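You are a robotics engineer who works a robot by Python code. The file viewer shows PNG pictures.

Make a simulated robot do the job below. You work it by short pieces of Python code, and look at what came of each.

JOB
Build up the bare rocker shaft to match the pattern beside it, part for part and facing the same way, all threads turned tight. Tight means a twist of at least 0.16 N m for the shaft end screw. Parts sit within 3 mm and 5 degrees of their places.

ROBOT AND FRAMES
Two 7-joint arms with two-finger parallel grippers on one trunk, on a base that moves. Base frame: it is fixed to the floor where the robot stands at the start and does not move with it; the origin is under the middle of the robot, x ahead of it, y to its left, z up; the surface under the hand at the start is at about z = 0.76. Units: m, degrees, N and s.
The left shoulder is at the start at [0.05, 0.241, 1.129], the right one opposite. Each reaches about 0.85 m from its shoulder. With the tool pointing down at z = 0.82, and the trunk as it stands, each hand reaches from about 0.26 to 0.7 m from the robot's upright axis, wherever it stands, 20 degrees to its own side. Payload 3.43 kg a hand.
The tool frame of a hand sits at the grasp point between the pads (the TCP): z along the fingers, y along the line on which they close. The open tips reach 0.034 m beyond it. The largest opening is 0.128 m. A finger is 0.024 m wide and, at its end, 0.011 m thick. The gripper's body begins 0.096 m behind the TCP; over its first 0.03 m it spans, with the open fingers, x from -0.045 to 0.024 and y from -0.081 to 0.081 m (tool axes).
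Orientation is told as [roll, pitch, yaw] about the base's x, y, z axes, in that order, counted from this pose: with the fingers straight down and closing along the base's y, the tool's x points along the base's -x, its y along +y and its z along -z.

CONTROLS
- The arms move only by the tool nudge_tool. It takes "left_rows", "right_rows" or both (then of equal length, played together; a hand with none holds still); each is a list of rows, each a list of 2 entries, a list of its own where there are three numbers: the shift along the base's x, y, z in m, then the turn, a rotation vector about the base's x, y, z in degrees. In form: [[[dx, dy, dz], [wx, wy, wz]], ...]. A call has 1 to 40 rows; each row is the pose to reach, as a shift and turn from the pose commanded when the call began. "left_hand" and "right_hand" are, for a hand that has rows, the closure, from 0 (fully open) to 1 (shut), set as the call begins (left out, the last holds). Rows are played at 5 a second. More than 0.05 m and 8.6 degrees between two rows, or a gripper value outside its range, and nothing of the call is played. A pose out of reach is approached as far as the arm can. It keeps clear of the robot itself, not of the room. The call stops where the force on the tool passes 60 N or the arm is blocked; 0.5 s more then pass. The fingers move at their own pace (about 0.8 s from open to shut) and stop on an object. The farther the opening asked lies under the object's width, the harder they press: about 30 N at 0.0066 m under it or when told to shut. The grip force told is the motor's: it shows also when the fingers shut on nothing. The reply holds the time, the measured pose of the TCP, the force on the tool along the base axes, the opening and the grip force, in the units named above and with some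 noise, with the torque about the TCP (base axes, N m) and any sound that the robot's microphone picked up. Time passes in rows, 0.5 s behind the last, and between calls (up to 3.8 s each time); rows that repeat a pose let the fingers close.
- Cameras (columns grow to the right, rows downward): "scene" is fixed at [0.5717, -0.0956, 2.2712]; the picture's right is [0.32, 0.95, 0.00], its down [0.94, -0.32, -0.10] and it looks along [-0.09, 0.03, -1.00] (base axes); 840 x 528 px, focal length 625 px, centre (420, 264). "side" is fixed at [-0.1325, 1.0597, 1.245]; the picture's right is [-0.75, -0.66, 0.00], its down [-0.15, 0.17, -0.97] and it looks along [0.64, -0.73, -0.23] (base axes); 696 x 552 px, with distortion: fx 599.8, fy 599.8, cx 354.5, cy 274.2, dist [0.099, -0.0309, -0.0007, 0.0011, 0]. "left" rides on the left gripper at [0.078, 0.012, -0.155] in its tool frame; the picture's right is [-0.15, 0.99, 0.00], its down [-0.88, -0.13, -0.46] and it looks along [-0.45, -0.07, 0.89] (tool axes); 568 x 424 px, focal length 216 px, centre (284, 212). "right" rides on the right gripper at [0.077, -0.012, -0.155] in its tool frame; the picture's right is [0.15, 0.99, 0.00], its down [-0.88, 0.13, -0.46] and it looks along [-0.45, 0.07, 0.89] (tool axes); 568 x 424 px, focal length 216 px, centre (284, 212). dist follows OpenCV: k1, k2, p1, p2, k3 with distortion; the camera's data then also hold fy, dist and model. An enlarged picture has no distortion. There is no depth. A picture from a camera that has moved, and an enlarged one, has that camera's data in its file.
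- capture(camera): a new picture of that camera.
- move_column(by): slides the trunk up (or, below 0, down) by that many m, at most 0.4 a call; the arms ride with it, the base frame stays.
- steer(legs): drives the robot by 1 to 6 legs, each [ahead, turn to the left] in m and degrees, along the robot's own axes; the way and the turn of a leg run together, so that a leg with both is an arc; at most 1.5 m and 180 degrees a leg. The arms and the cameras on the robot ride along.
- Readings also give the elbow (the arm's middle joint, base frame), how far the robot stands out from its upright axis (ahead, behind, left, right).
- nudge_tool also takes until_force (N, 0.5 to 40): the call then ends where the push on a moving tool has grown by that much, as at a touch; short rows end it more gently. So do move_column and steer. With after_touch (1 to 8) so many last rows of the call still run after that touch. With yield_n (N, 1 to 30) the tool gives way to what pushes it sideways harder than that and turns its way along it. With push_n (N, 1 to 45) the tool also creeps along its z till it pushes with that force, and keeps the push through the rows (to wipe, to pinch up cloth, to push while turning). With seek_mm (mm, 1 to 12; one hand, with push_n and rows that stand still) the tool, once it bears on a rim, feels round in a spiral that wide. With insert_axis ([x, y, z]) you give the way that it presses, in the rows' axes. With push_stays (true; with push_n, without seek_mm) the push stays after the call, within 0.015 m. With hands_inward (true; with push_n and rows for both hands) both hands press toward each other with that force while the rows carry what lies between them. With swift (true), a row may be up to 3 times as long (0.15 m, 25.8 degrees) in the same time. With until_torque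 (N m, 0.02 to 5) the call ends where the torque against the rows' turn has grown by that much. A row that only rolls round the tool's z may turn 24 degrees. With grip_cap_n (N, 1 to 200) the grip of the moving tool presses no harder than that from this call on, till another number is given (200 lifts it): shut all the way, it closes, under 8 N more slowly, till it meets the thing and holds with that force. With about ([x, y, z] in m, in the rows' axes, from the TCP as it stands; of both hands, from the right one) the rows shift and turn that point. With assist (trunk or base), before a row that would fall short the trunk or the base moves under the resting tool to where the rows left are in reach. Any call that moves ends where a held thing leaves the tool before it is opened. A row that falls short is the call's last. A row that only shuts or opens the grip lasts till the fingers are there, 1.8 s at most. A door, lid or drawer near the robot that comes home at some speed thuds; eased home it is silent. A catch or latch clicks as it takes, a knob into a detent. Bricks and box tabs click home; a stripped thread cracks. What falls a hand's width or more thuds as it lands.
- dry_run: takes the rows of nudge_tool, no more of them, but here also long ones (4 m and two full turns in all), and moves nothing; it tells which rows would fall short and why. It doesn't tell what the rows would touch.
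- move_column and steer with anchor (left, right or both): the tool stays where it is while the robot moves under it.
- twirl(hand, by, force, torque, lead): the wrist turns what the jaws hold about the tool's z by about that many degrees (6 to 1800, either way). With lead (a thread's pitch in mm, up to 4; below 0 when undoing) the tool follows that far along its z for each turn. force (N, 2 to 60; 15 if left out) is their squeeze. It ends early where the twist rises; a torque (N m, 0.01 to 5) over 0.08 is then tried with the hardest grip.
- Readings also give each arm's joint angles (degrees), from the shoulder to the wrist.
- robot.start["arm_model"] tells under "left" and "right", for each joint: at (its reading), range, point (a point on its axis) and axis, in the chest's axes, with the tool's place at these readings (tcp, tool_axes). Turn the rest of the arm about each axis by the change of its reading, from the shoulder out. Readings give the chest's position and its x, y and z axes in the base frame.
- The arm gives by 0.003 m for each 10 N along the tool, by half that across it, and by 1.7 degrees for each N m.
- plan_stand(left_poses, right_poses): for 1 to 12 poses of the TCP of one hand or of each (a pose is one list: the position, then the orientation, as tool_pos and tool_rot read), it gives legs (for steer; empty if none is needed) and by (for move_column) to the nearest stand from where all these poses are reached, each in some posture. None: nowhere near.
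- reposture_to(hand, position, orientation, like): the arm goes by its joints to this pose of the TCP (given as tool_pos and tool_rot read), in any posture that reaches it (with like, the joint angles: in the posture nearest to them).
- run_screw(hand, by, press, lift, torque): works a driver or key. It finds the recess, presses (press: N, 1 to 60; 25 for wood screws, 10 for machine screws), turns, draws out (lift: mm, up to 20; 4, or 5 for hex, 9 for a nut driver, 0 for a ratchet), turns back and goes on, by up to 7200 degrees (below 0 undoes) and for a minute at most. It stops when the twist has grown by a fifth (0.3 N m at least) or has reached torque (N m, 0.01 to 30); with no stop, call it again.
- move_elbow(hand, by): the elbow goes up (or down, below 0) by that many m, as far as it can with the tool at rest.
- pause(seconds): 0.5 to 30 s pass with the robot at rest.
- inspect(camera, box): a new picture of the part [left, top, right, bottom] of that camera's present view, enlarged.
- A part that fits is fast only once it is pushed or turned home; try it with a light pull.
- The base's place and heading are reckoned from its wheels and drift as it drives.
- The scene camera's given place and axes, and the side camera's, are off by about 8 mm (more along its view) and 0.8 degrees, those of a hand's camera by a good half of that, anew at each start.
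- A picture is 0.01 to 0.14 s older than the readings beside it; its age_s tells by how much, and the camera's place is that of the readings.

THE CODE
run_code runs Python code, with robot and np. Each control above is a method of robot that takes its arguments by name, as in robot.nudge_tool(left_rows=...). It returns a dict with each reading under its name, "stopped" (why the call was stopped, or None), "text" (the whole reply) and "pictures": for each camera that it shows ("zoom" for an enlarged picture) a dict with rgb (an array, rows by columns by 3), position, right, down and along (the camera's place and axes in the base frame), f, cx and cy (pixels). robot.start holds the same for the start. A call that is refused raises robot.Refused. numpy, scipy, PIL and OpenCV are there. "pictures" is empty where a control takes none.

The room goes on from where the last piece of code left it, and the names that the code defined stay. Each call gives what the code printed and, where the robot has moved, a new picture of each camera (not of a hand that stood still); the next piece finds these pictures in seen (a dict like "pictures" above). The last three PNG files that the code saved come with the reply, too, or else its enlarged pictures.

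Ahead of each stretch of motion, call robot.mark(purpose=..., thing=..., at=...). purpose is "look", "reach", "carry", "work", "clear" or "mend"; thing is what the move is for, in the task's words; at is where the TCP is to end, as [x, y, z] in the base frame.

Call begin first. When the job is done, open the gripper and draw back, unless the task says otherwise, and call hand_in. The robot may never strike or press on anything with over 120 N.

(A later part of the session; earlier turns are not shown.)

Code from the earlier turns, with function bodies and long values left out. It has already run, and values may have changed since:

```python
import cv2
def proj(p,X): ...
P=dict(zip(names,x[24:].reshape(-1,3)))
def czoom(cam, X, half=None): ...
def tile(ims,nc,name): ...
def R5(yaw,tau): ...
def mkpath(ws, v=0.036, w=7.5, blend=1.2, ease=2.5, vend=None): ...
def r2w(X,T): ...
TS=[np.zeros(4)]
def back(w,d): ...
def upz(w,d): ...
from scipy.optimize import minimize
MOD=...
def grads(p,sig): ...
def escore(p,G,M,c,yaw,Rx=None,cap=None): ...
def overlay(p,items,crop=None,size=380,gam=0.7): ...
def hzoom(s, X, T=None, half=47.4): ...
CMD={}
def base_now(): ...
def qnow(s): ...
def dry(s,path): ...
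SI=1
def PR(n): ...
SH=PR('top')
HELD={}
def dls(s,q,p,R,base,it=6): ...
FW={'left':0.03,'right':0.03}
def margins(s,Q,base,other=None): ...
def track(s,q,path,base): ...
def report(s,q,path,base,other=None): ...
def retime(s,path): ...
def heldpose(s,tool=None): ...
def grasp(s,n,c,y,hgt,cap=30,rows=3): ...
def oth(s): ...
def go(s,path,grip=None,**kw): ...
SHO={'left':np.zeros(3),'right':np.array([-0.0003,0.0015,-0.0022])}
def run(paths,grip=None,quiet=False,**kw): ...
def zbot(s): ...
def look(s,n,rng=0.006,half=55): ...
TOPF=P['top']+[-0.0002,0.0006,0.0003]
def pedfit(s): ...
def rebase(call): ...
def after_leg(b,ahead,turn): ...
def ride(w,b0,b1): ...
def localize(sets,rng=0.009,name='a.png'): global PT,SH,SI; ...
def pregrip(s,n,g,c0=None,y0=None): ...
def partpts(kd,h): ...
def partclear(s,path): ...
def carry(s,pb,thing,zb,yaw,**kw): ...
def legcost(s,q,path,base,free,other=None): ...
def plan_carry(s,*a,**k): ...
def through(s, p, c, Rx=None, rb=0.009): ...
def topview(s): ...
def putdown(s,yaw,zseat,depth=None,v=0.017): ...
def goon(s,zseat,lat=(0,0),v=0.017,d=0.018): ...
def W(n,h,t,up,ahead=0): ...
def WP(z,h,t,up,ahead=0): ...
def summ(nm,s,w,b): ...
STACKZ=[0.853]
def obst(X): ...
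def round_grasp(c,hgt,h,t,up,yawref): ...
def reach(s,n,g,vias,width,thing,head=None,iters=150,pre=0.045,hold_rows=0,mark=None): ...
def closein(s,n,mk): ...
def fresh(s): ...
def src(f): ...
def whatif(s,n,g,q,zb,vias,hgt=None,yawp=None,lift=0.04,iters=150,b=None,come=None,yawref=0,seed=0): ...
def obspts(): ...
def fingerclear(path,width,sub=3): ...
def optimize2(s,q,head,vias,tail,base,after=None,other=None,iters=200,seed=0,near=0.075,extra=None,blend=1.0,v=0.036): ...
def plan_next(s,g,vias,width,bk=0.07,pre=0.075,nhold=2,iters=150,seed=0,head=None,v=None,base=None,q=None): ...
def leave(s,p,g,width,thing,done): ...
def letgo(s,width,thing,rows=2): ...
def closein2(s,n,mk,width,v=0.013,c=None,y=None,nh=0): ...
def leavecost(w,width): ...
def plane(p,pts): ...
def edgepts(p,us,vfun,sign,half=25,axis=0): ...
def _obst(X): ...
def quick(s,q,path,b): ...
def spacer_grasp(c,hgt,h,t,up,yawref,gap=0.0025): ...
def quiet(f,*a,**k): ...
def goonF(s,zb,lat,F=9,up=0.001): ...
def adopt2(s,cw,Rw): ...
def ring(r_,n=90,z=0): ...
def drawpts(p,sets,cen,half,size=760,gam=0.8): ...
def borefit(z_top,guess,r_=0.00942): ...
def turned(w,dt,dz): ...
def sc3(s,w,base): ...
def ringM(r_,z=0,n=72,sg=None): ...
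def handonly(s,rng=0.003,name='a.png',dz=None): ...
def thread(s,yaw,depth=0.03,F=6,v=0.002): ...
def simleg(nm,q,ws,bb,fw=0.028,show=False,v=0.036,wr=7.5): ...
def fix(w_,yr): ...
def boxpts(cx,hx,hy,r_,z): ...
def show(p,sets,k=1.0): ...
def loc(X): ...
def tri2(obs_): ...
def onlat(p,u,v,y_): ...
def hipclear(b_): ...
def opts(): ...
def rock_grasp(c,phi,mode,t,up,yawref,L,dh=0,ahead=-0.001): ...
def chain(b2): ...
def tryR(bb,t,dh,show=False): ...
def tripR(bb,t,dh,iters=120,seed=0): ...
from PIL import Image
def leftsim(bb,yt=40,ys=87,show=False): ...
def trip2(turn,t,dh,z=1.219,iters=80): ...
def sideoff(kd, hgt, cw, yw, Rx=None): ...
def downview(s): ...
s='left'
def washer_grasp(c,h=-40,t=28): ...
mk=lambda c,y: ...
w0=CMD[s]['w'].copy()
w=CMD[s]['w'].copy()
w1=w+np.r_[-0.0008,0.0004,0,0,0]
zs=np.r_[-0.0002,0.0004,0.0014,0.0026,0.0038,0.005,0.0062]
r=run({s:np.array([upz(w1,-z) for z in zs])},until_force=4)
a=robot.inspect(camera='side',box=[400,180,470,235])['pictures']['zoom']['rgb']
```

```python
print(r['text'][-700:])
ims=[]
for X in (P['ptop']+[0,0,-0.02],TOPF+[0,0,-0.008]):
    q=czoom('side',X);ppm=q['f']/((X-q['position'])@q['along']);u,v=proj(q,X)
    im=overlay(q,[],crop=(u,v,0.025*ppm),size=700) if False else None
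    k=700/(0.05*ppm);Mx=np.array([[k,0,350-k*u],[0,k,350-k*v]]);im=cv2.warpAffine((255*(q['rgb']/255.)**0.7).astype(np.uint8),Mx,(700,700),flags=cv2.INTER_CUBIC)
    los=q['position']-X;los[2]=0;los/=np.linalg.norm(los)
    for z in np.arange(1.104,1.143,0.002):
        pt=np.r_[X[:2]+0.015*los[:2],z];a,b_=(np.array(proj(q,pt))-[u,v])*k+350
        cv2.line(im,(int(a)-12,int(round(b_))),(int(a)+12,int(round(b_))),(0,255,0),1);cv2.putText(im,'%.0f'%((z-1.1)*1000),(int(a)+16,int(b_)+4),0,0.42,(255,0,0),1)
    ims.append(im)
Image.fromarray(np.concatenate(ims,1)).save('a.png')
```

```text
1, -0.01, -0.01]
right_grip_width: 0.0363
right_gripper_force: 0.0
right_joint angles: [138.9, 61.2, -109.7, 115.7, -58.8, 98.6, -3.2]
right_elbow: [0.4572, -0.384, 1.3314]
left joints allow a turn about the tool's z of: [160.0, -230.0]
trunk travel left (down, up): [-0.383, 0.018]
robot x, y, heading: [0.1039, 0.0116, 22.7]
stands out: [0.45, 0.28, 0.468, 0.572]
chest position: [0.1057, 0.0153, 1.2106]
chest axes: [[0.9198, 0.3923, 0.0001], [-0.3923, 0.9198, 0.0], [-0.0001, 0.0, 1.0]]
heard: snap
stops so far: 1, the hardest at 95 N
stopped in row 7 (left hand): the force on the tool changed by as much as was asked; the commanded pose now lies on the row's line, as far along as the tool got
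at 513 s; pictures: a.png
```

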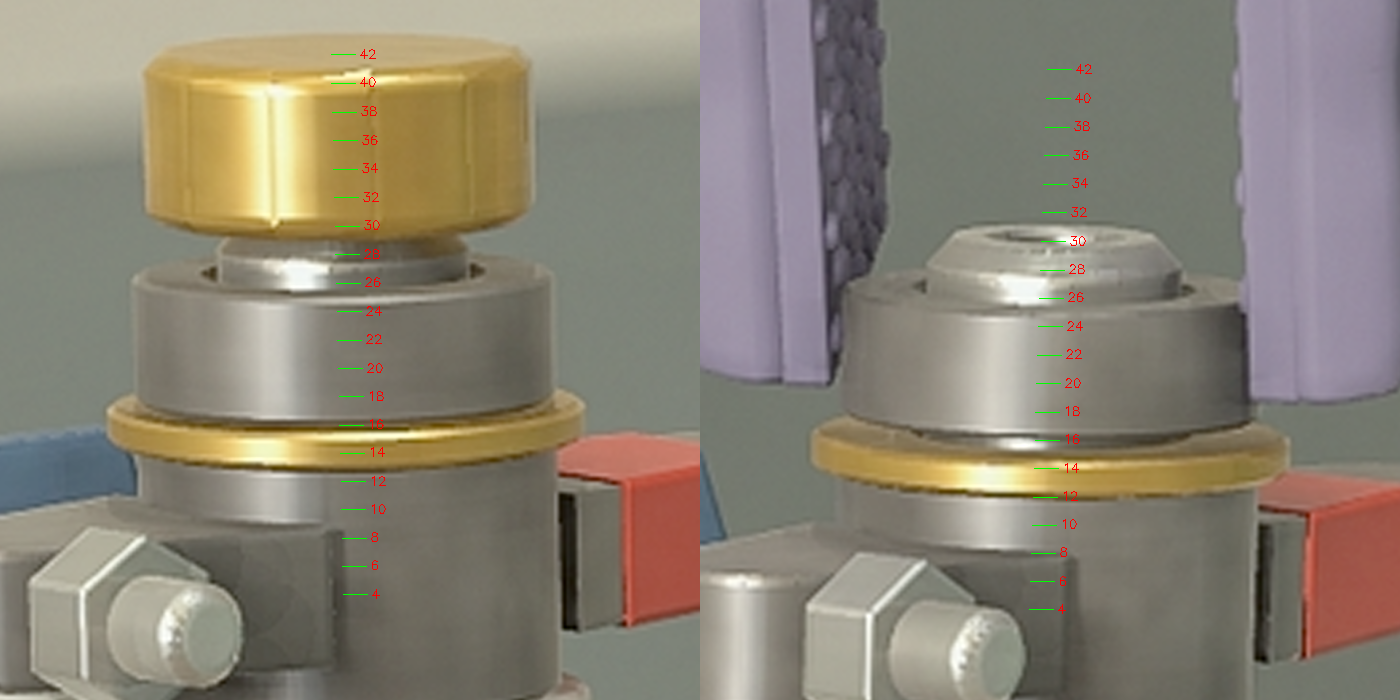

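```python
STACKZ[0]=1.127
q=czoom('scene',P['scr'])
def polymodel(R=0.0135,n=12,k=6,z=0.0):
    out=[]
    for i in range(n):
        a=2*np.pi*i/n;nn=np.array([np.cos(a),np.sin(a)]);t=np.array([-nn[1],nn[0]])
        for u in np.linspace(-0.8,0.8,k)*R*np.tan(np.pi/n): out.append(np.r_[R*nn+u*t,z,t,0,1])
    return np.array(out)
print(MOD['scr'][:3],MOD['scr'].shape,np.hypot(*MOD['scr'][:,:2].T).round(4)[[0,-1]])
G=grads(q,1.0);cap=np.percentile(np.hypot(G[0][1],G[1][1]),98)*1.7;best=[]
for R_ in (0.0118,0.012,0.0122,0.0125,0.0128,0.013,0.0133):
    M=polymodel(R_)
    for y0 in range(0,30,3):
        r_=minimize(lambda v:-escore(q,G,M,P['scr']+[v[0]/1000,v[1]/1000,0],y0,None,cap),np.zeros(2),method='Nelder-Mead',options=dict(initial_simplex=[[0,0],[0.4,0],[0,0.4]],xatol=0.02));best.append((-r_.fun,R_,y0,*r_.x))
best.sort(reverse=True);print(np.round(best[:6],4))
sc,R_,y0,dx,dy=best[0];tile([overlay(q,[(polymodel(R_),P['scr']+[dx/1000,dy/1000,0],y0)],size=500)],1,'a.png')
b=base_now();FW[s]=0.026
for yw in range(-30,181,15):
    ww=np.r_[PR('scr')[:2],0.812,yw,0];q_=dls(s,np.array([70,39,-93,97,-107,77,yw-143.]),ww[:3],R5(yw,0),b,it=20)[0]
    Q,E=track(s,q_,mkpath([ww,upz(ww,0.15)]),b);D=margins(s,Q,b);print(yw,q_.round(0),{k:round(float(v.min()),3) for k,v in D.items() if v.min()<0.06 and k!='f_table'})
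```

```text
[[ 0.0132  0.     -0.0007 -0.      1.      0.      1.    ]
 [ 0.0132  0.001  -0.0007 -0.0765  0.9971  0.      1.    ]
 [ 0.013   0.002  -0.0007 -0.1526  0.9883  0.      1.    ]] (82, 7) [0.0132 0.0132]
[[ 0.8221  0.0125 12.      0.0612  0.4422]
 [ 0.8166  0.0125 15.      0.0448  0.4284]
 [ 0.814   0.0125  9.      0.0567  0.4307]
 [ 0.8135  0.0128 12.      0.0785  0.4729]
 [ 0.8127  0.0128 15.      0.087   0.4669]
 [ 0.8068  0.0128  9.      0.0785  0.4729]]
-30 [  72.   39.  -96.   97. -107.   75. -172.] {'h_post': 0.032, 'a_pattern': 0.059, 'h_pattern': 0.041}
-15 [  70.   39.  -93.   97. -108.   77. -158.] {'h_post': 0.032, 'a_pattern': 0.059, 'h_pattern': 0.035}
0 [  70.   39.  -93.   97. -108.   77. -143.] {'h_post': 0.036, 'a_pattern': 0.059, 'h_pattern': 0.034}
15 [  70.   39.  -93.   97. -108.   77. -128.] {'h_post': 0.038, 'a_pattern': 0.059, 'h_pattern': 0.036}
30 [  70.   39.  -93.   97. -108.   77. -113.] {'h_post': 0.044, 'a_pattern': 0.059, 'h_pattern': 0.042}
45 [  70.   39.  -93.   97. -108.   77.  -98.] {'h_post': 0.051, 'a_pattern': 0.059, 'h_pattern': 0.033}
60 [  70.   39.  -93.   97. -108.   77.  -83.] {'h_shaft': 0.059, 'h_post': 0.029, 'a_pattern': 0.059, 'h_pattern': 0.028}
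75 [  70.   39.  -93.   97. -108.   77.  -68.] {'h_shaft': 0.04, 'h_post': 0.009, 'a_pattern': 0.059, 'h_pattern': 0.029}
90 [  70.   39.  -93.   97. -108.   77.  -53.] {'h_shaft': 0.029, 'h_post': -0.0, 'a_pattern': 0.059, 'h_pattern': 0.033}
105 [  70.   39.  -93.   97. -108.   77.  -38.] {'h_shaft': 0.03, 'h_post': 0.001, 'a_pattern': 0.059, 'h_pattern': 0.034}
120 [  70.   39.  -93.   97. -108.   77.  -23.] {'h_shaft': 0.039, 'h_post': 0.007, 'a_pattern': 0.059, 'h_pattern': 0.04}
135 [  70.   39.  -93.   97. -108.   77.   -8.] {'h_shaft': 0.056, 'h_post': 0.02, 'a_pattern': 0.059, 'h_pattern': 0.049}
150 [  70.   39.  -93.   97. -108.   77.    7.] {'h_post': 0.04, 'a_pattern': 0.059, 'h_pattern': 0.026}
165 [  70.   39.  -93.   97. -108.   77.   22.] {'h_post': 0.037, 'a_pattern': 0.059, 'h_pattern': 0.006}
180 [  70.   39.  -93.   97. -108.   77.   37.] {'h_post': 0.036, 'a_pattern': 0.059, 'h_pattern': -0.004}
at 513 s; pictures: a.png
```

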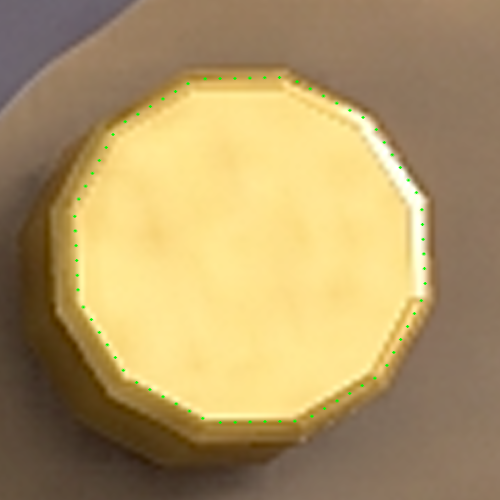

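```python
w=CMD[s]['w'].copy()
mk=lambda c,y: np.r_[c[:2],c[2]-0.012+0.0022+0.034,42.8,0]
g=mk(PR('scr'),0);print(g)
p=plan_next(s,g,[(0.42,0.335,1.12,75,-8),(0.425,0.37,1.02,48,-1)],0.038,iters=0,pre=0.06,head=[w,back(w,0.03),back(w,0.04)+np.r_[-0.006,0.035,0.0,-8,3]],nhold=3,v=[0.012,0.024,0.032,0.034,0.034,0.022])
print(np.round(p,3));print(dry(s,np.r_[p,g[None]]))
```

```text
[ 0.4463  0.3546  0.8122 42.8     0.    ]
 cost 6.6 [[0.42, 0.335, 1.12, 75.0, -8.0], [0.425, 0.37, 1.02, 48.0, -1.0]]
 n=25 err 0.0006 jm [74. 57. 65. 34. 51.  3. 70.] dq 8 end [  62.   39.  -82.   97. -113.   83. -102.] E [0.19 0.51 1.09] {'f_shaft': (-0.002, 0), 'f_post': (-0.008, 0), 'h_pattern': (0.034, 22), 'f_table': (0.012, 24)}
 finger gap mm [ 10.  10.  10.  10.  10.  11.  14.  17.  22.  25.  31.  36.  42.  46.  52.  59.  66.  74.  81.  88.  94. 100. 105. 110. 111.]
[[  0.444   0.206   1.154 115.    -24.168]
 [  0.444   0.206   1.154 115.    -24.168]
 [  0.444   0.206   1.154 115.    -24.168]
 [  0.444   0.206   1.157 114.988 -24.163]
 [  0.442   0.209   1.163 114.92  -24.138]
 [  0.44    0.215   1.172 114.452 -23.962]
 [  0.437   0.226   1.18  112.74  -23.314]
 [  0.434   0.242   1.184 109.189 -21.947]
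 [  0.431   0.26    1.18  104.046 -19.91 ]
 [  0.428   0.277   1.17   97.932 -17.429]
 [  0.426   0.294   1.156  91.426 -14.762]
 [  0.424   0.31    1.141  84.825 -12.082]
 [  0.422   0.325   1.125  78.17   -9.535]
 [  0.421   0.338   1.105  71.416  -7.285]
 [  0.422   0.348   1.081  64.584  -5.336]
 [  0.423   0.357   1.056  57.906  -3.576]
 [  0.426   0.363   1.029  52.103  -2.089]
 [  0.43    0.365   1.     48.091  -1.103]
 [  0.435   0.362   0.97   45.757  -0.582]
 [  0.44    0.359   0.94   44.264  -0.283]
 [  0.444   0.356   0.912  43.315  -0.099]
 [  0.446   0.355   0.89   42.915  -0.022]
 [  0.446   0.355   0.876  42.821  -0.004]
 [  0.446   0.355   0.872  42.8     0.   ]]
every row is in reach
at 513 s; pictures: scene, side
```

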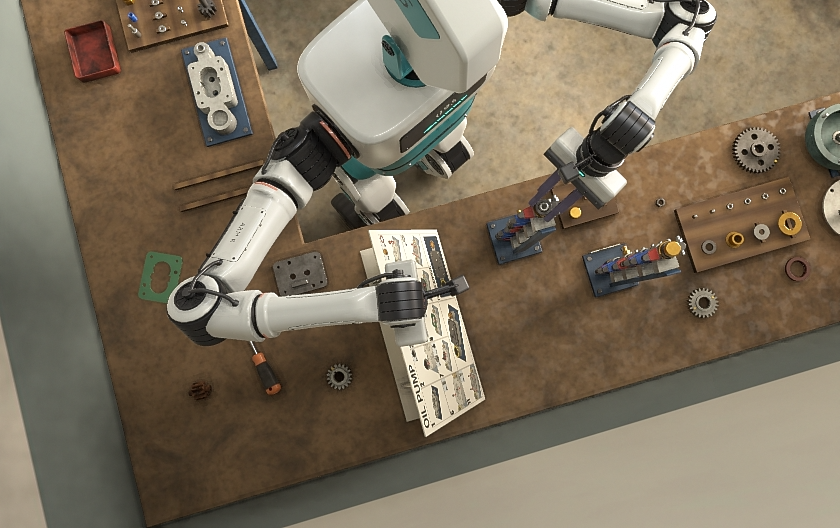

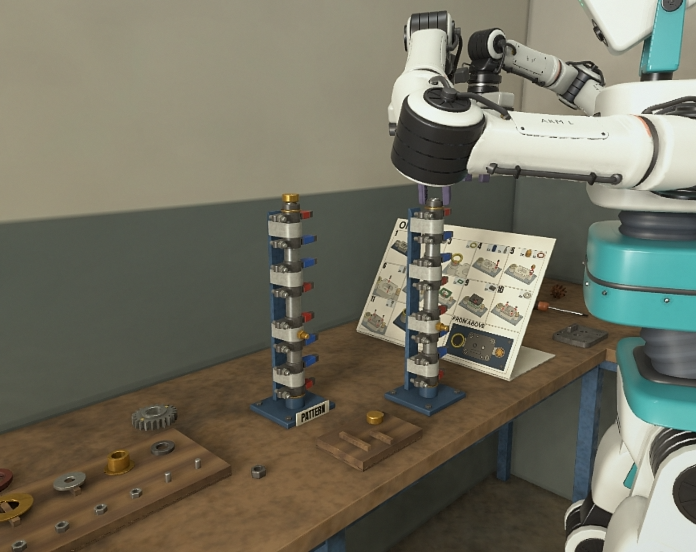

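```python
robot.mark(purpose='work',thing='collar (light pull to check it is fast)',at=CMD[s]['w'][:3].round(4).tolist())
w=CMD[s]['w'].copy();z0=zbot(s)
r=run({s:np.array([upz(w,z) for z in (0.0007,0.0014,0.0021,0.0028)])},until_force=3)
print(z0,zbot(s))
def sidecmp(name='a.png'):
    ims=[]
    for X in (P['ptop']+[0,0,-0.02],TOPF+[0,0,-0.008]):
        q=czoom('side',X);ppm=q['f']/((X-q['position'])@q['along']);u,v=proj(q,X)
        k=700/(0.05*ppm);Mx=np.array([[k,0,350-k*u],[0,k,350-k*v]]);im=cv2.warpAffine((255*(q['rgb']/255.)**0.7).astype(np.uint8),Mx,(700,700),flags=cv2.INTER_CUBIC)
        los=q['position']-X;los[2]=0;los/=np.linalg.norm(los)
        for z in np.arange(1.104,1.143,0.002):
            pt=np.r_[X[:2]+0.015*los[:2],z];a,b_=(np.array(proj(q,pt))-[u,v])*k+350
            cv2.line(im,(int(a)-12,int(round(b_))),(int(a)+12,int(round(b_))),(0,255,0),1);cv2.putText(im,'%.0f'%((z-1.1)*1000),(int(a)+16,int(b_)+4),0,0.42,(255,0,0),1)
        ims.append(im)
    Image.fromarray(np.concatenate(ims,1)).save(name)
sidecmp()
```

```text
t 514.2 stopped: stopped in row 3 (left hand): the force on the tool changed by as much as was asked; the commanded pose now lies on the row's line, as far along as the tool got base [0.1039, 0.0116, 22.7] chest [0.1057, 0.0153, 1.2107]
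  left [0.4437, 0.2056, 1.1522] [0.0, 23.9, 114.9] F [-0.9, 0.8, -0.5] M [0.03, 0.03, 0.01] w 0.0285 29.3 q [92.9, 33.8, -62.8, 110.2, -73.5, 92.3, -7.4] E [0.2422, 0.5069, 1.2349]
  extra {"left joints allow a turn about the tool's z of": [160.0, -230.0], 'stops so far': '1, the hardest at 95 N'}
   left miss mm [-0.2  0.8 -2.8] deg [ 0.36  0.07 -0.01]
1.1164809552793384 1.1164791665570872
at 514 s; pictures: scene, side, a.png
```

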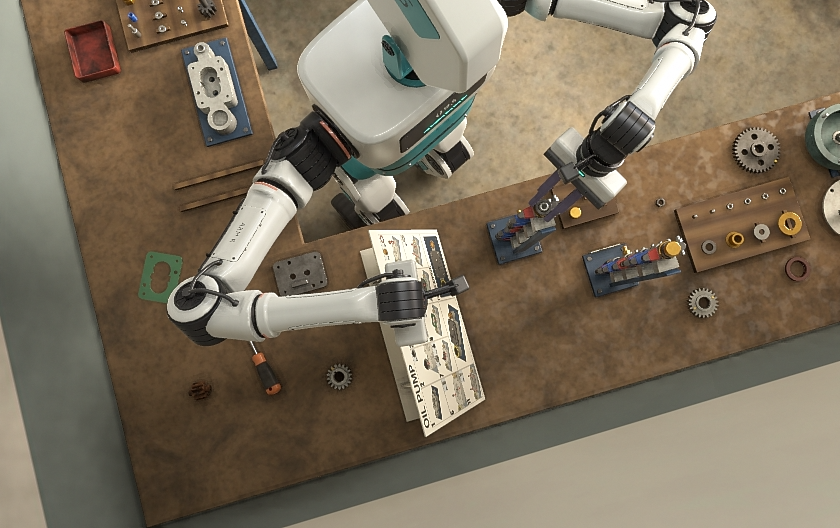

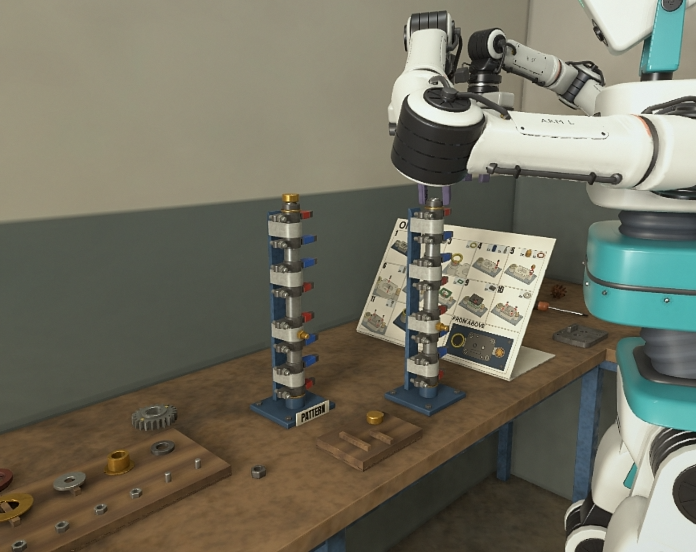

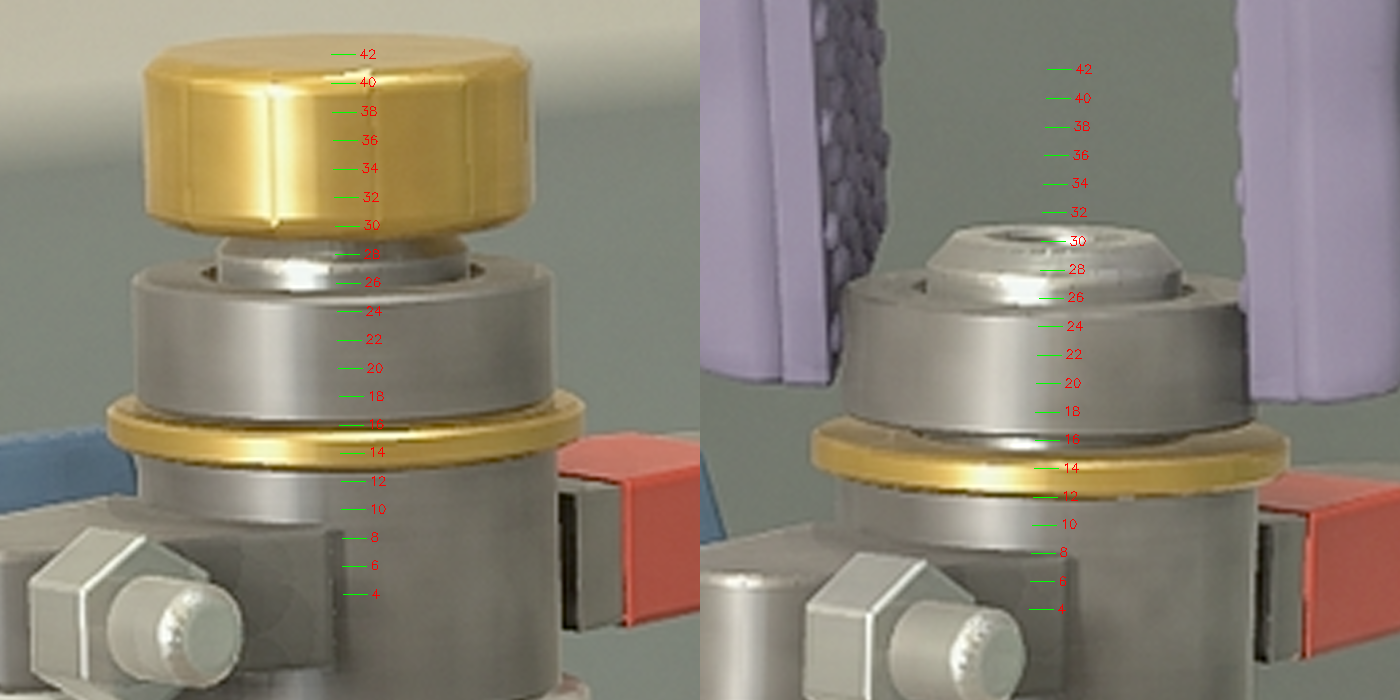

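```python
w=CMD[s]['w'].copy()
p=plan_next(s,g,[(0.42,0.335,1.11,75,-9),(0.425,0.37,1.02,48,-1)],0.038,iters=0,pre=0.06,head=[w,back(w,0.03),back(w,0.04)+np.r_[-0.006,0.035,0.0,-8,3]],nhold=3,v=[0.012,0.024,0.032,0.034,0.034,0.022])
r=leave(s,p,g,0.038,'shaft end screw','collar')
if r and not r['stopped']:
    c,y=look(s,'scr')
```

```text
cost 5.9 [[0.42, 0.335, 1.11, 75.0, -9.0], [0.425, 0.37, 1.02, 48.0, -1.0]]
 n=25 err 0.0005 jm [74. 57. 65. 34. 51.  4. 70.] dq 9 end [  62.   39.  -82.   97. -113.   83. -102.] E [0.19 0.51 1.09] {'f_shaft': (-0.002, 0), 'f_post': (-0.008, 0), 'h_pattern': (0.034, 22), 'f_table': (0.012, 24)}
 finger gap mm [ 10.  10.  10.  10.  10.  11.  14.  17.  22.  25.  30.  35.  41.  45.  52.  59.  67.  74.  81.  88.  94. 100. 105. 109. 108.]
24 every row is in reach
t 519.9 stopped: None base [0.1039, 0.0116, 22.7] chest [0.1061, 0.0147, 1.2075]
  left [0.4458, 0.3537, 0.8719] [0.2, -0.1, 42.6] F [-0.1, 0.0, -0.3] M [0.03, -0.03, 0.01] w 0.0386 0.1 q [75.0, 41.2, -88.9, 102.6, -103.1, 84.1, -98.4] E [0.2035, 0.5203, 1.1415]
  extra {"left joints allow a turn about the tool's z of": [70.0, -280.0], 'stops so far': '1, the hardest at 95 N'}
   left miss mm [-1.3 -1.5  0.4] deg [0.31 0.1  0.04]
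  scr seen vs map mm [-0.7  0.3  0. ] yaw +0.0 score 0.67
at 520 s; pictures: scene, left, side, b.png
```

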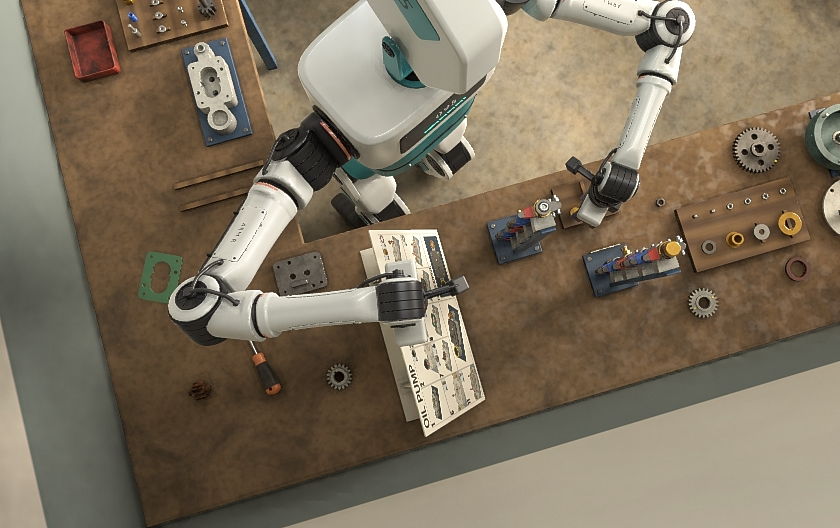

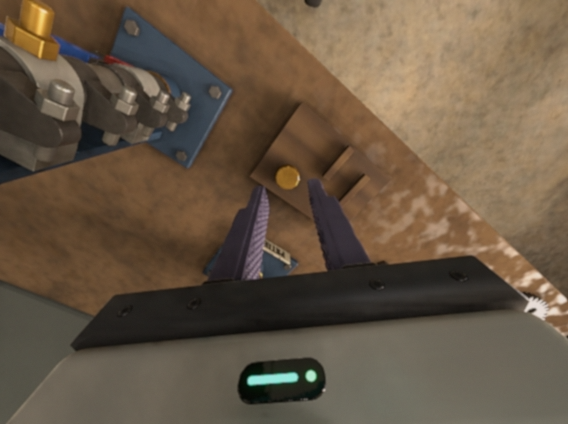

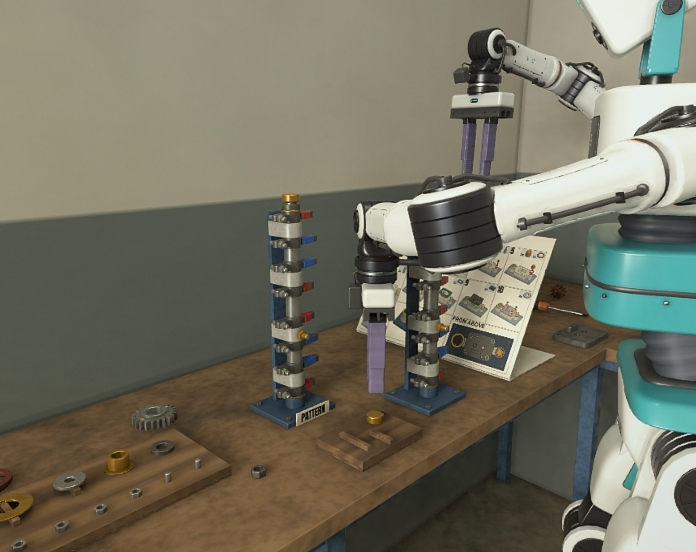

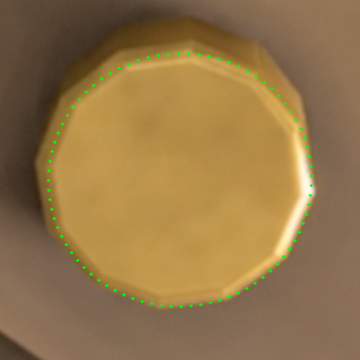

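```python
res=closein2(s,'scr',mk,0.038,c=c,y=y,v=0.012)
if res: c,y=res
a=robot.inspect(camera='side',box=[346,380,406,440])['pictures']['zoom']['rgb'];Image.fromarray(a).save('b.png')
```

```text
n=9 err 0.0002 jm [95. 63. 55. 42. 56. 31. 72.] dq 1 end [  69.   40.  -92.   98. -108.   78. -100.] E [0.2  0.52 1.12] {'h_pattern': (0.034, 7), 'f_table': (0.012, 7)}
9 rows
t 521.8 stopped: None base [0.1039, 0.0116, 22.7] chest [0.1062, 0.0147, 1.2075]
  left [0.4455, 0.3565, 0.8105] [0.2, -0.1, 42.6] F [0.6, -0.2, 0.3] M [-0.01, 0.03, 0.01] w 0.0386 0.0 q [69.3, 39.5, -91.8, 97.5, -108.3, 77.8, -100.1] E [0.2027, 0.5164, 1.1173]
  extra {"left joints allow a turn about the tool's z of": [70.0, -300.0], 'stops so far': '1, the hardest at 95 N'}
   left miss mm [-0.7  0.5 -0.2] deg [ 0.3   0.08 -0.03]
 seen vs planned mm [ 0.3 -0.2  0. ] yaw 0.0 score 0.61  hand off (along, closing, up) [ 1.1  1.3 -0.5] [-0.   0.1]
at 522 s; pictures: scene, left, side, a.png, b.png
```

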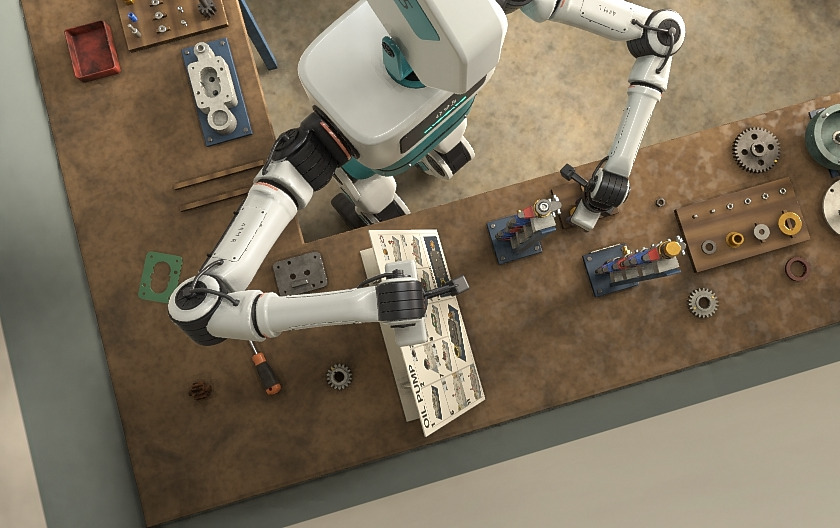

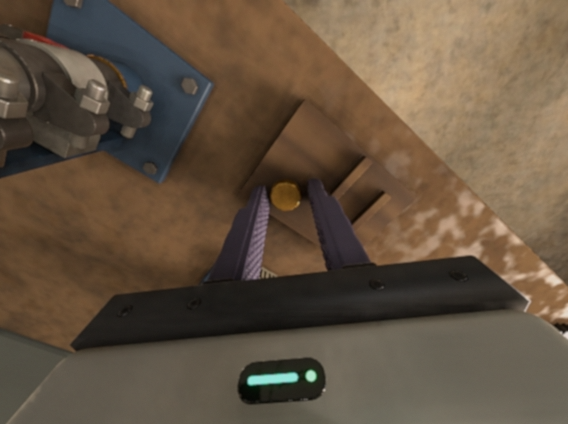

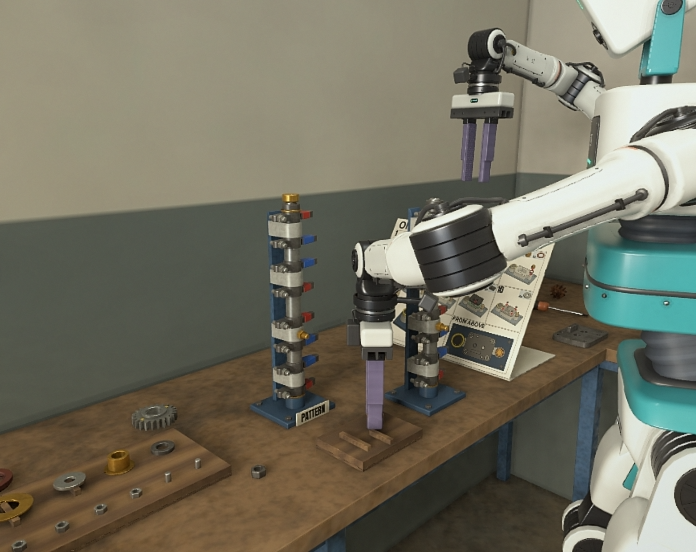

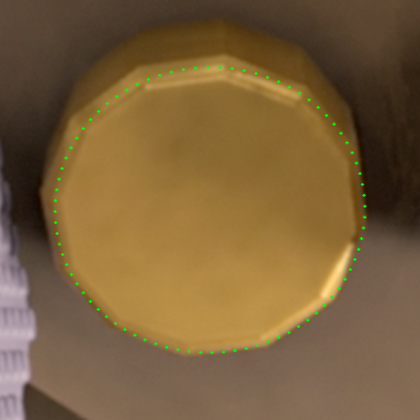

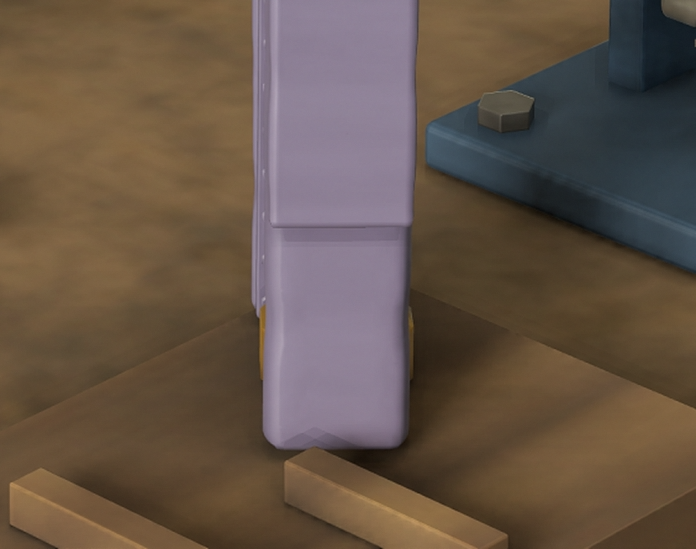

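```python
w=CMD[s]['w'].copy();r=run({s:np.array([w+np.r_[0.0004,-0.0021,0.0003,0,0]])},quiet=True)
grasp(s,'scr',c,y,0.012,cap=200,rows=3)
a=robot.inspect(camera='side',box=[346,380,406,440])['pictures']['zoom']['rgb'];Image.fromarray(a).save('b.png')
```

```text
t 523.7 stopped: None base [0.1039, 0.0116, 22.7] chest [0.1062, 0.0148, 1.2074]
  left [0.4472, 0.3545, 0.8101] [0.3, -0.1, 42.5] F [0.5, -0.6, 0.7] M [0.02, 0.01, 0.01] w 0.0266 30.3 q [69.3, 39.2, -91.8, 97.6, -108.4, 77.9, -99.8] E [0.2038, 0.5141, 1.1147]
  extra {"left joints allow a turn about the tool's z of": [70.0, -300.0], 'stops so far': '1, the hardest at 95 N'}
   left miss mm [-0.2 -0.4  0.1] deg [ 0.38  0.07 -0.09]
 on closing moved mm [ 0.7 -0.7  0. ] turn 0.0 score 0.65
 cl mm [-0.3  0.4 24.3] tau 0.21 dyaw 42.71
at 524 s; pictures: scene, left, side, a.png, b.png
```

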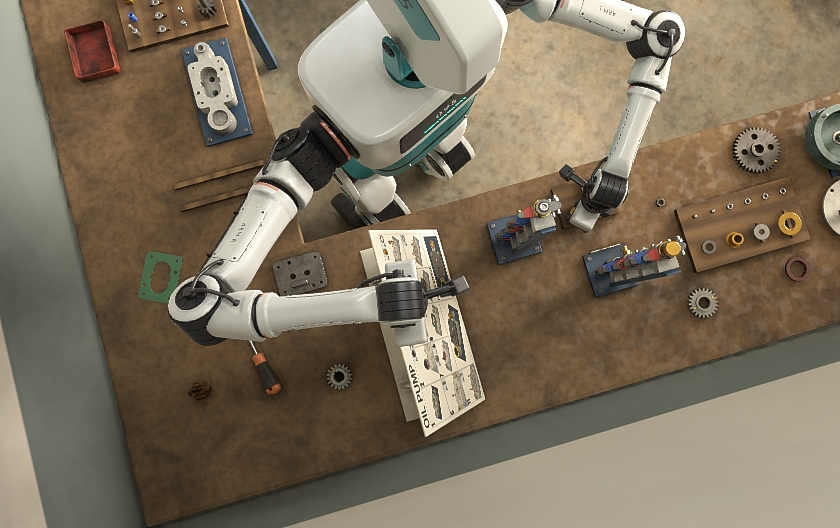

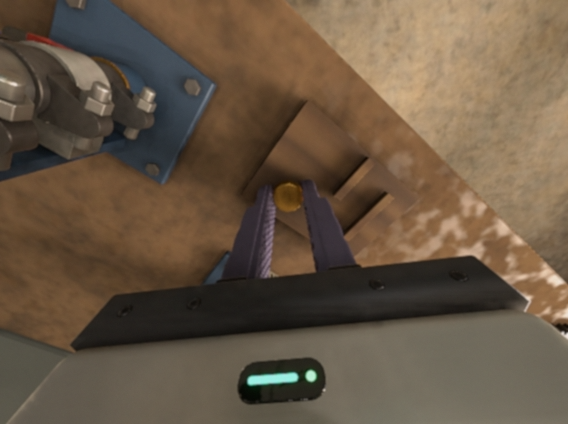

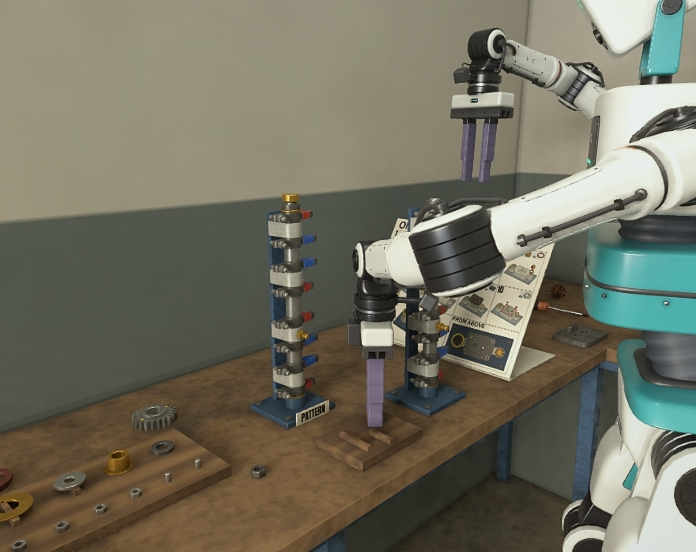

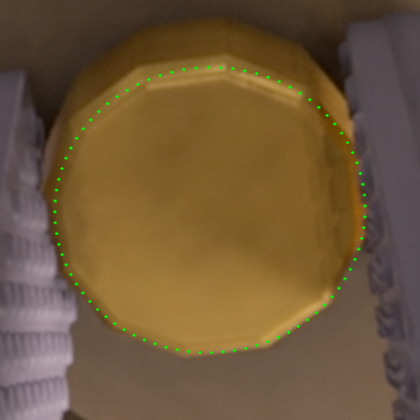

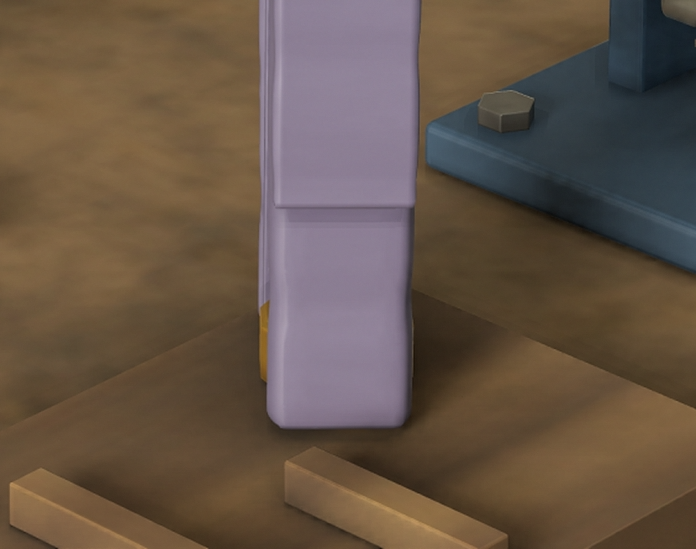

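```python
robot.mark(purpose='carry',thing='shaft end screw',at=np.r_[SH[:2],1.178].round(4).tolist())
w=CMD[s]['w'].copy()
r=run({s:np.array([upz(w,z) for z in (0.003,0.008,0.013,0.018,0.023,0.028)])},until_force=6)
a=robot.inspect(camera='side',box=[346,380,406,440])['pictures']['zoom']['rgb'];Image.fromarray(a).save('b.png')
cw=r2w(heldpose(s)[0],TS[SI]);q=czoom('side',cw);X=cw-[0,0,0.016];ppm=q['f']/((X-q['position'])@q['along']);u,v=proj(q,X)
k=700/(0.04*ppm);Mx=np.array([[k,0,350-k*u],[0,k,350-k*v]]);Image.fromarray(cv2.warpAffine((255*(q['rgb']/255.)**0.6).astype(np.uint8),Mx,(700,700),flags=cv2.INTER_CUBIC)).save('a.png')
```

```text
t 525.3 stopped: None base [0.1038, 0.0116, 22.7] chest [0.1062, 0.0147, 1.2074]
  left [0.4466, 0.3542, 0.8389] [0.2, -0.1, 42.5] F [0.0, -0.2, 0.1] M [0.0, -0.01, -0.02] w 0.0266 30.5 q [71.8, 40.3, -90.3, 100.2, -106.1, 80.9, -99.2] E [0.2014, 0.5225, 1.1292]
  extra {"left joints allow a turn about the tool's z of": [70.0, -290.0], 'stops so far': '1, the hardest at 95 N'}
   left miss mm [-0.8 -1.   0.2] deg [ 0.32  0.04 -0.09]
at 525 s; pictures: scene, left, side, b.png, a.png
```

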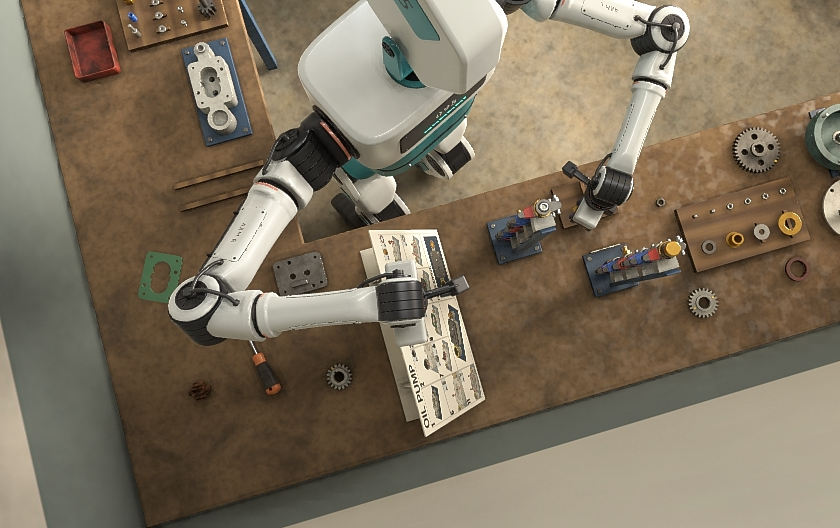

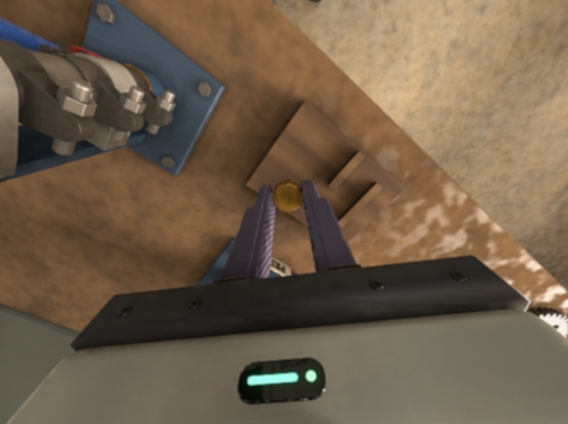

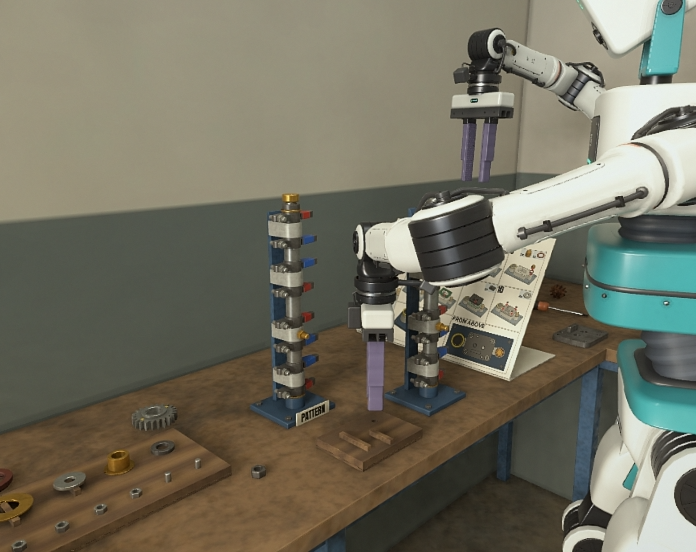

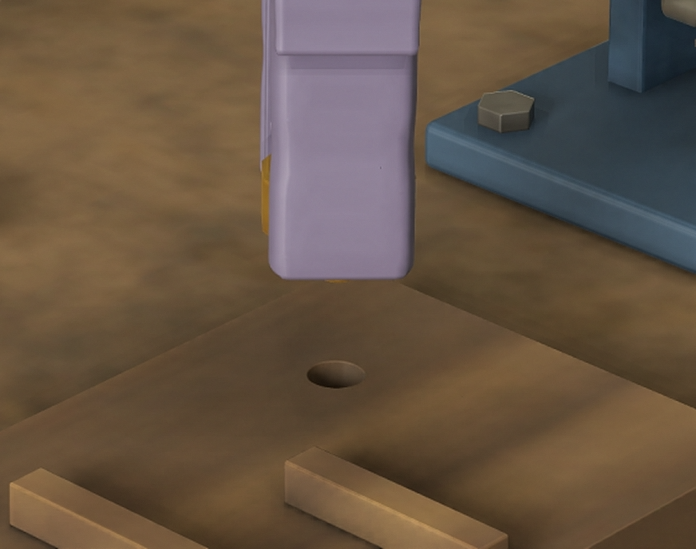

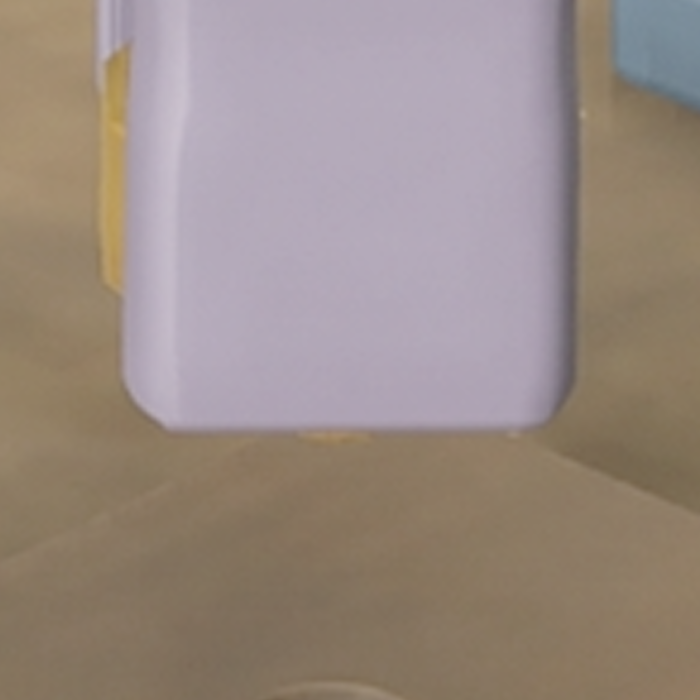

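```python
w=CMD[s]['w'].copy();b=base_now();FW[s]=0.02;SHO[s]=np.array([-0.0007,0.0005,0.0])
HELD[s]['cl']=np.array([0,0,HELD[s]['cl'][2]])
yaw=130
top=np.r_[SH[:2]+SHO[s][:2],SH[2]+0.0095+0.007+0.012+HELD[s]['cl'][2],yaw,0.0]
pb=mkpath([w,upz(w,0.04),np.array([0.428,0.352,1.04,48,0]),np.array([0.432,0.30,1.19,90,0]),upz(top,0.022)+[-0.005,0.035,0,-10,0],upz(top,0.012),top],v=[0.03,0.036,0.034,0.028,0.018,0.01],blend=1.0)
pb=retime(s,pb);q=report(s,qnow(s),pb,b,oth(s));print(np.round(pb,3))
print(dry(s,np.r_[pb,upz(top,-0.017)[None]]))
Q,E=track(s,q,np.array([top+[0,0,-0.01,-a,0] for a in range(0,170,10)]),b);print(Q[-1].round(0),{k:round(float(v.min()),3) for k,v in margins(s,Q,b,oth(s)).items() if v.min()<0.1})
```

```text
n=22 err 0.0005 jm [56. 41. 57. 35. 59.  2. 73.] dq 9 end [113.  18. -79.  94. -66. 106.   8.] E [0.28 0.43 1.33] {'f_shaft': (0.013, 21), 'f_post': (0.015, 21), 'h_pattern': (0.034, 0)}
[[  0.447   0.354   0.846  42.842   0.   ]
 [  0.446   0.354   0.864  43.002   0.   ]
 [  0.444   0.354   0.894  43.495   0.   ]
 [  0.441   0.353   0.927  44.372   0.   ]
 [  0.437   0.353   0.961  45.466   0.   ]
 [  0.434   0.352   0.995  46.862   0.   ]
 [  0.431   0.35    1.027  49.356   0.   ]
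 [  0.429   0.345   1.056  53.919   0.   ]
 [  0.429   0.337   1.083  60.264   0.   ]
 [  0.43    0.328   1.109  67.303   0.   ]
 [  0.431   0.319   1.134  74.465   0.   ]
 [  0.431   0.31    1.159  81.635   0.   ]
 [  0.432   0.299   1.178  88.806   0.   ]
 [  0.434   0.286   1.19   95.977   0.   ]
 [  0.436   0.271   1.196 103.137   0.   ]
 [  0.438   0.256   1.199 110.198   0.   ]
 [  0.441   0.24    1.201 116.816   0.   ]
 [  0.443   0.224   1.2   122.449   0.   ]
 [  0.445   0.211   1.195 126.643   0.   ]
 [  0.446   0.203   1.189 128.983   0.   ]
 [  0.446   0.2     1.184 129.786   0.   ]
 [  0.447   0.199   1.182 130.      0.   ]]
every row is in reach
[ 102.   15.  -66.   95.  -75.  115. -147.] {'f_shaft': 0.004, 'f_post': 0.005, 'other': 0.085}
at 525 s; pictures: scene, side
```

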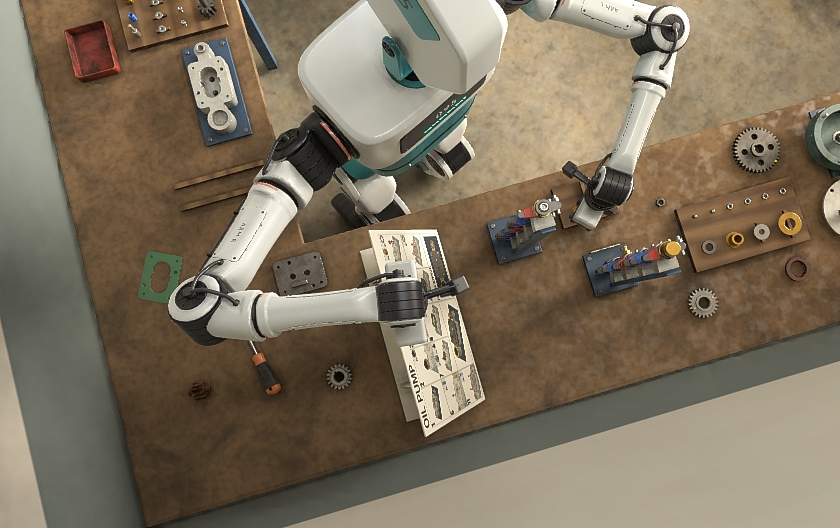

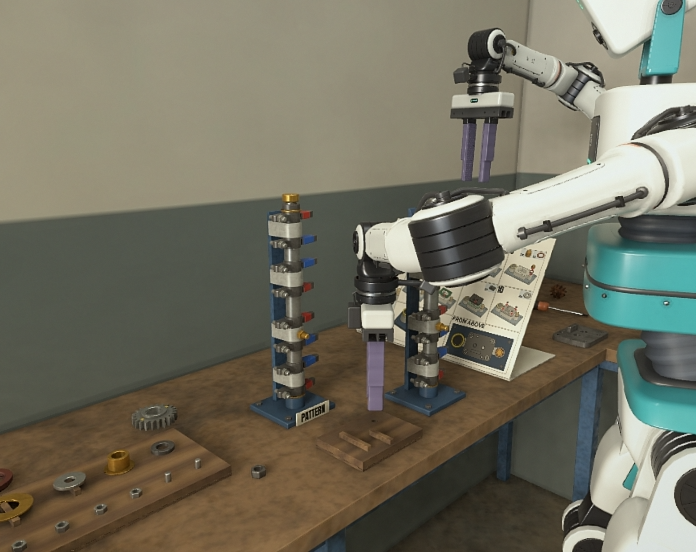

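```python
r=go(s,np.r_[pb,pb[-1:]])
def sidezoom(X,half=0.025,size=800,gam=0.7):
    q=czoom('side',X);ppm=q['f']/((X-q['position'])@q['along']);u,v=proj(q,X);k=size/(2*half*ppm)
    Mx=np.array([[k,0,size/2-k*u],[0,k,size/2-k*v]]);im=cv2.warpAffine((255*(q['rgb']/255.)**gam).astype(np.uint8),Mx,(size,size),flags=cv2.INTER_CUBIC)
    return im,q,(lambda Y:(np.array(proj(q,Y))-[u,v])*k+size/2)
im,q_,pj=sidezoom(TOPF+[0,0,0.01]);Image.fromarray(im).save('a.png');print(pj(TOPF),pj(TOPF+[0,0,0.02]),pj(TOPF+[0,0,-0.01]))
raw=hzoom(s,heldpose(s)[0]-[0,0,0.02],None,47.4);Image.fromarray((255*(raw['rgb']/255.)**0.7).astype(np.uint8)).resize((1136,848),Image.BICUBIC).save('b.png')
```

```text
t 530.2 stopped: None base [0.1039, 0.0116, 22.7] chest [0.1062, 0.0147, 1.2076]
  left [0.445, 0.2002, 1.1822] [0.1, -0.2, 129.8] F [0.2, 0.2, -0.1] M [0.02, -0.01, 0.01] w 0.0266 30.2 q [124.6, 18.4, -93.2, 93.6, -56.6, 95.9, 2.7] E [0.2569, 0.4261, 1.3758]
  extra {"left joints allow a turn about the tool's z of": [180.0, -210.0], 'stops so far': '1, the hardest at 95 N'}
   left miss mm [-1.   0.7  0.3] deg [ 0.1   0.26 -0.07]
[394.6998 560.258 ] [405.3247 239.0031] [389.4238 719.7823]
at 530 s; pictures: scene, left, side, a.png, b.png
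```

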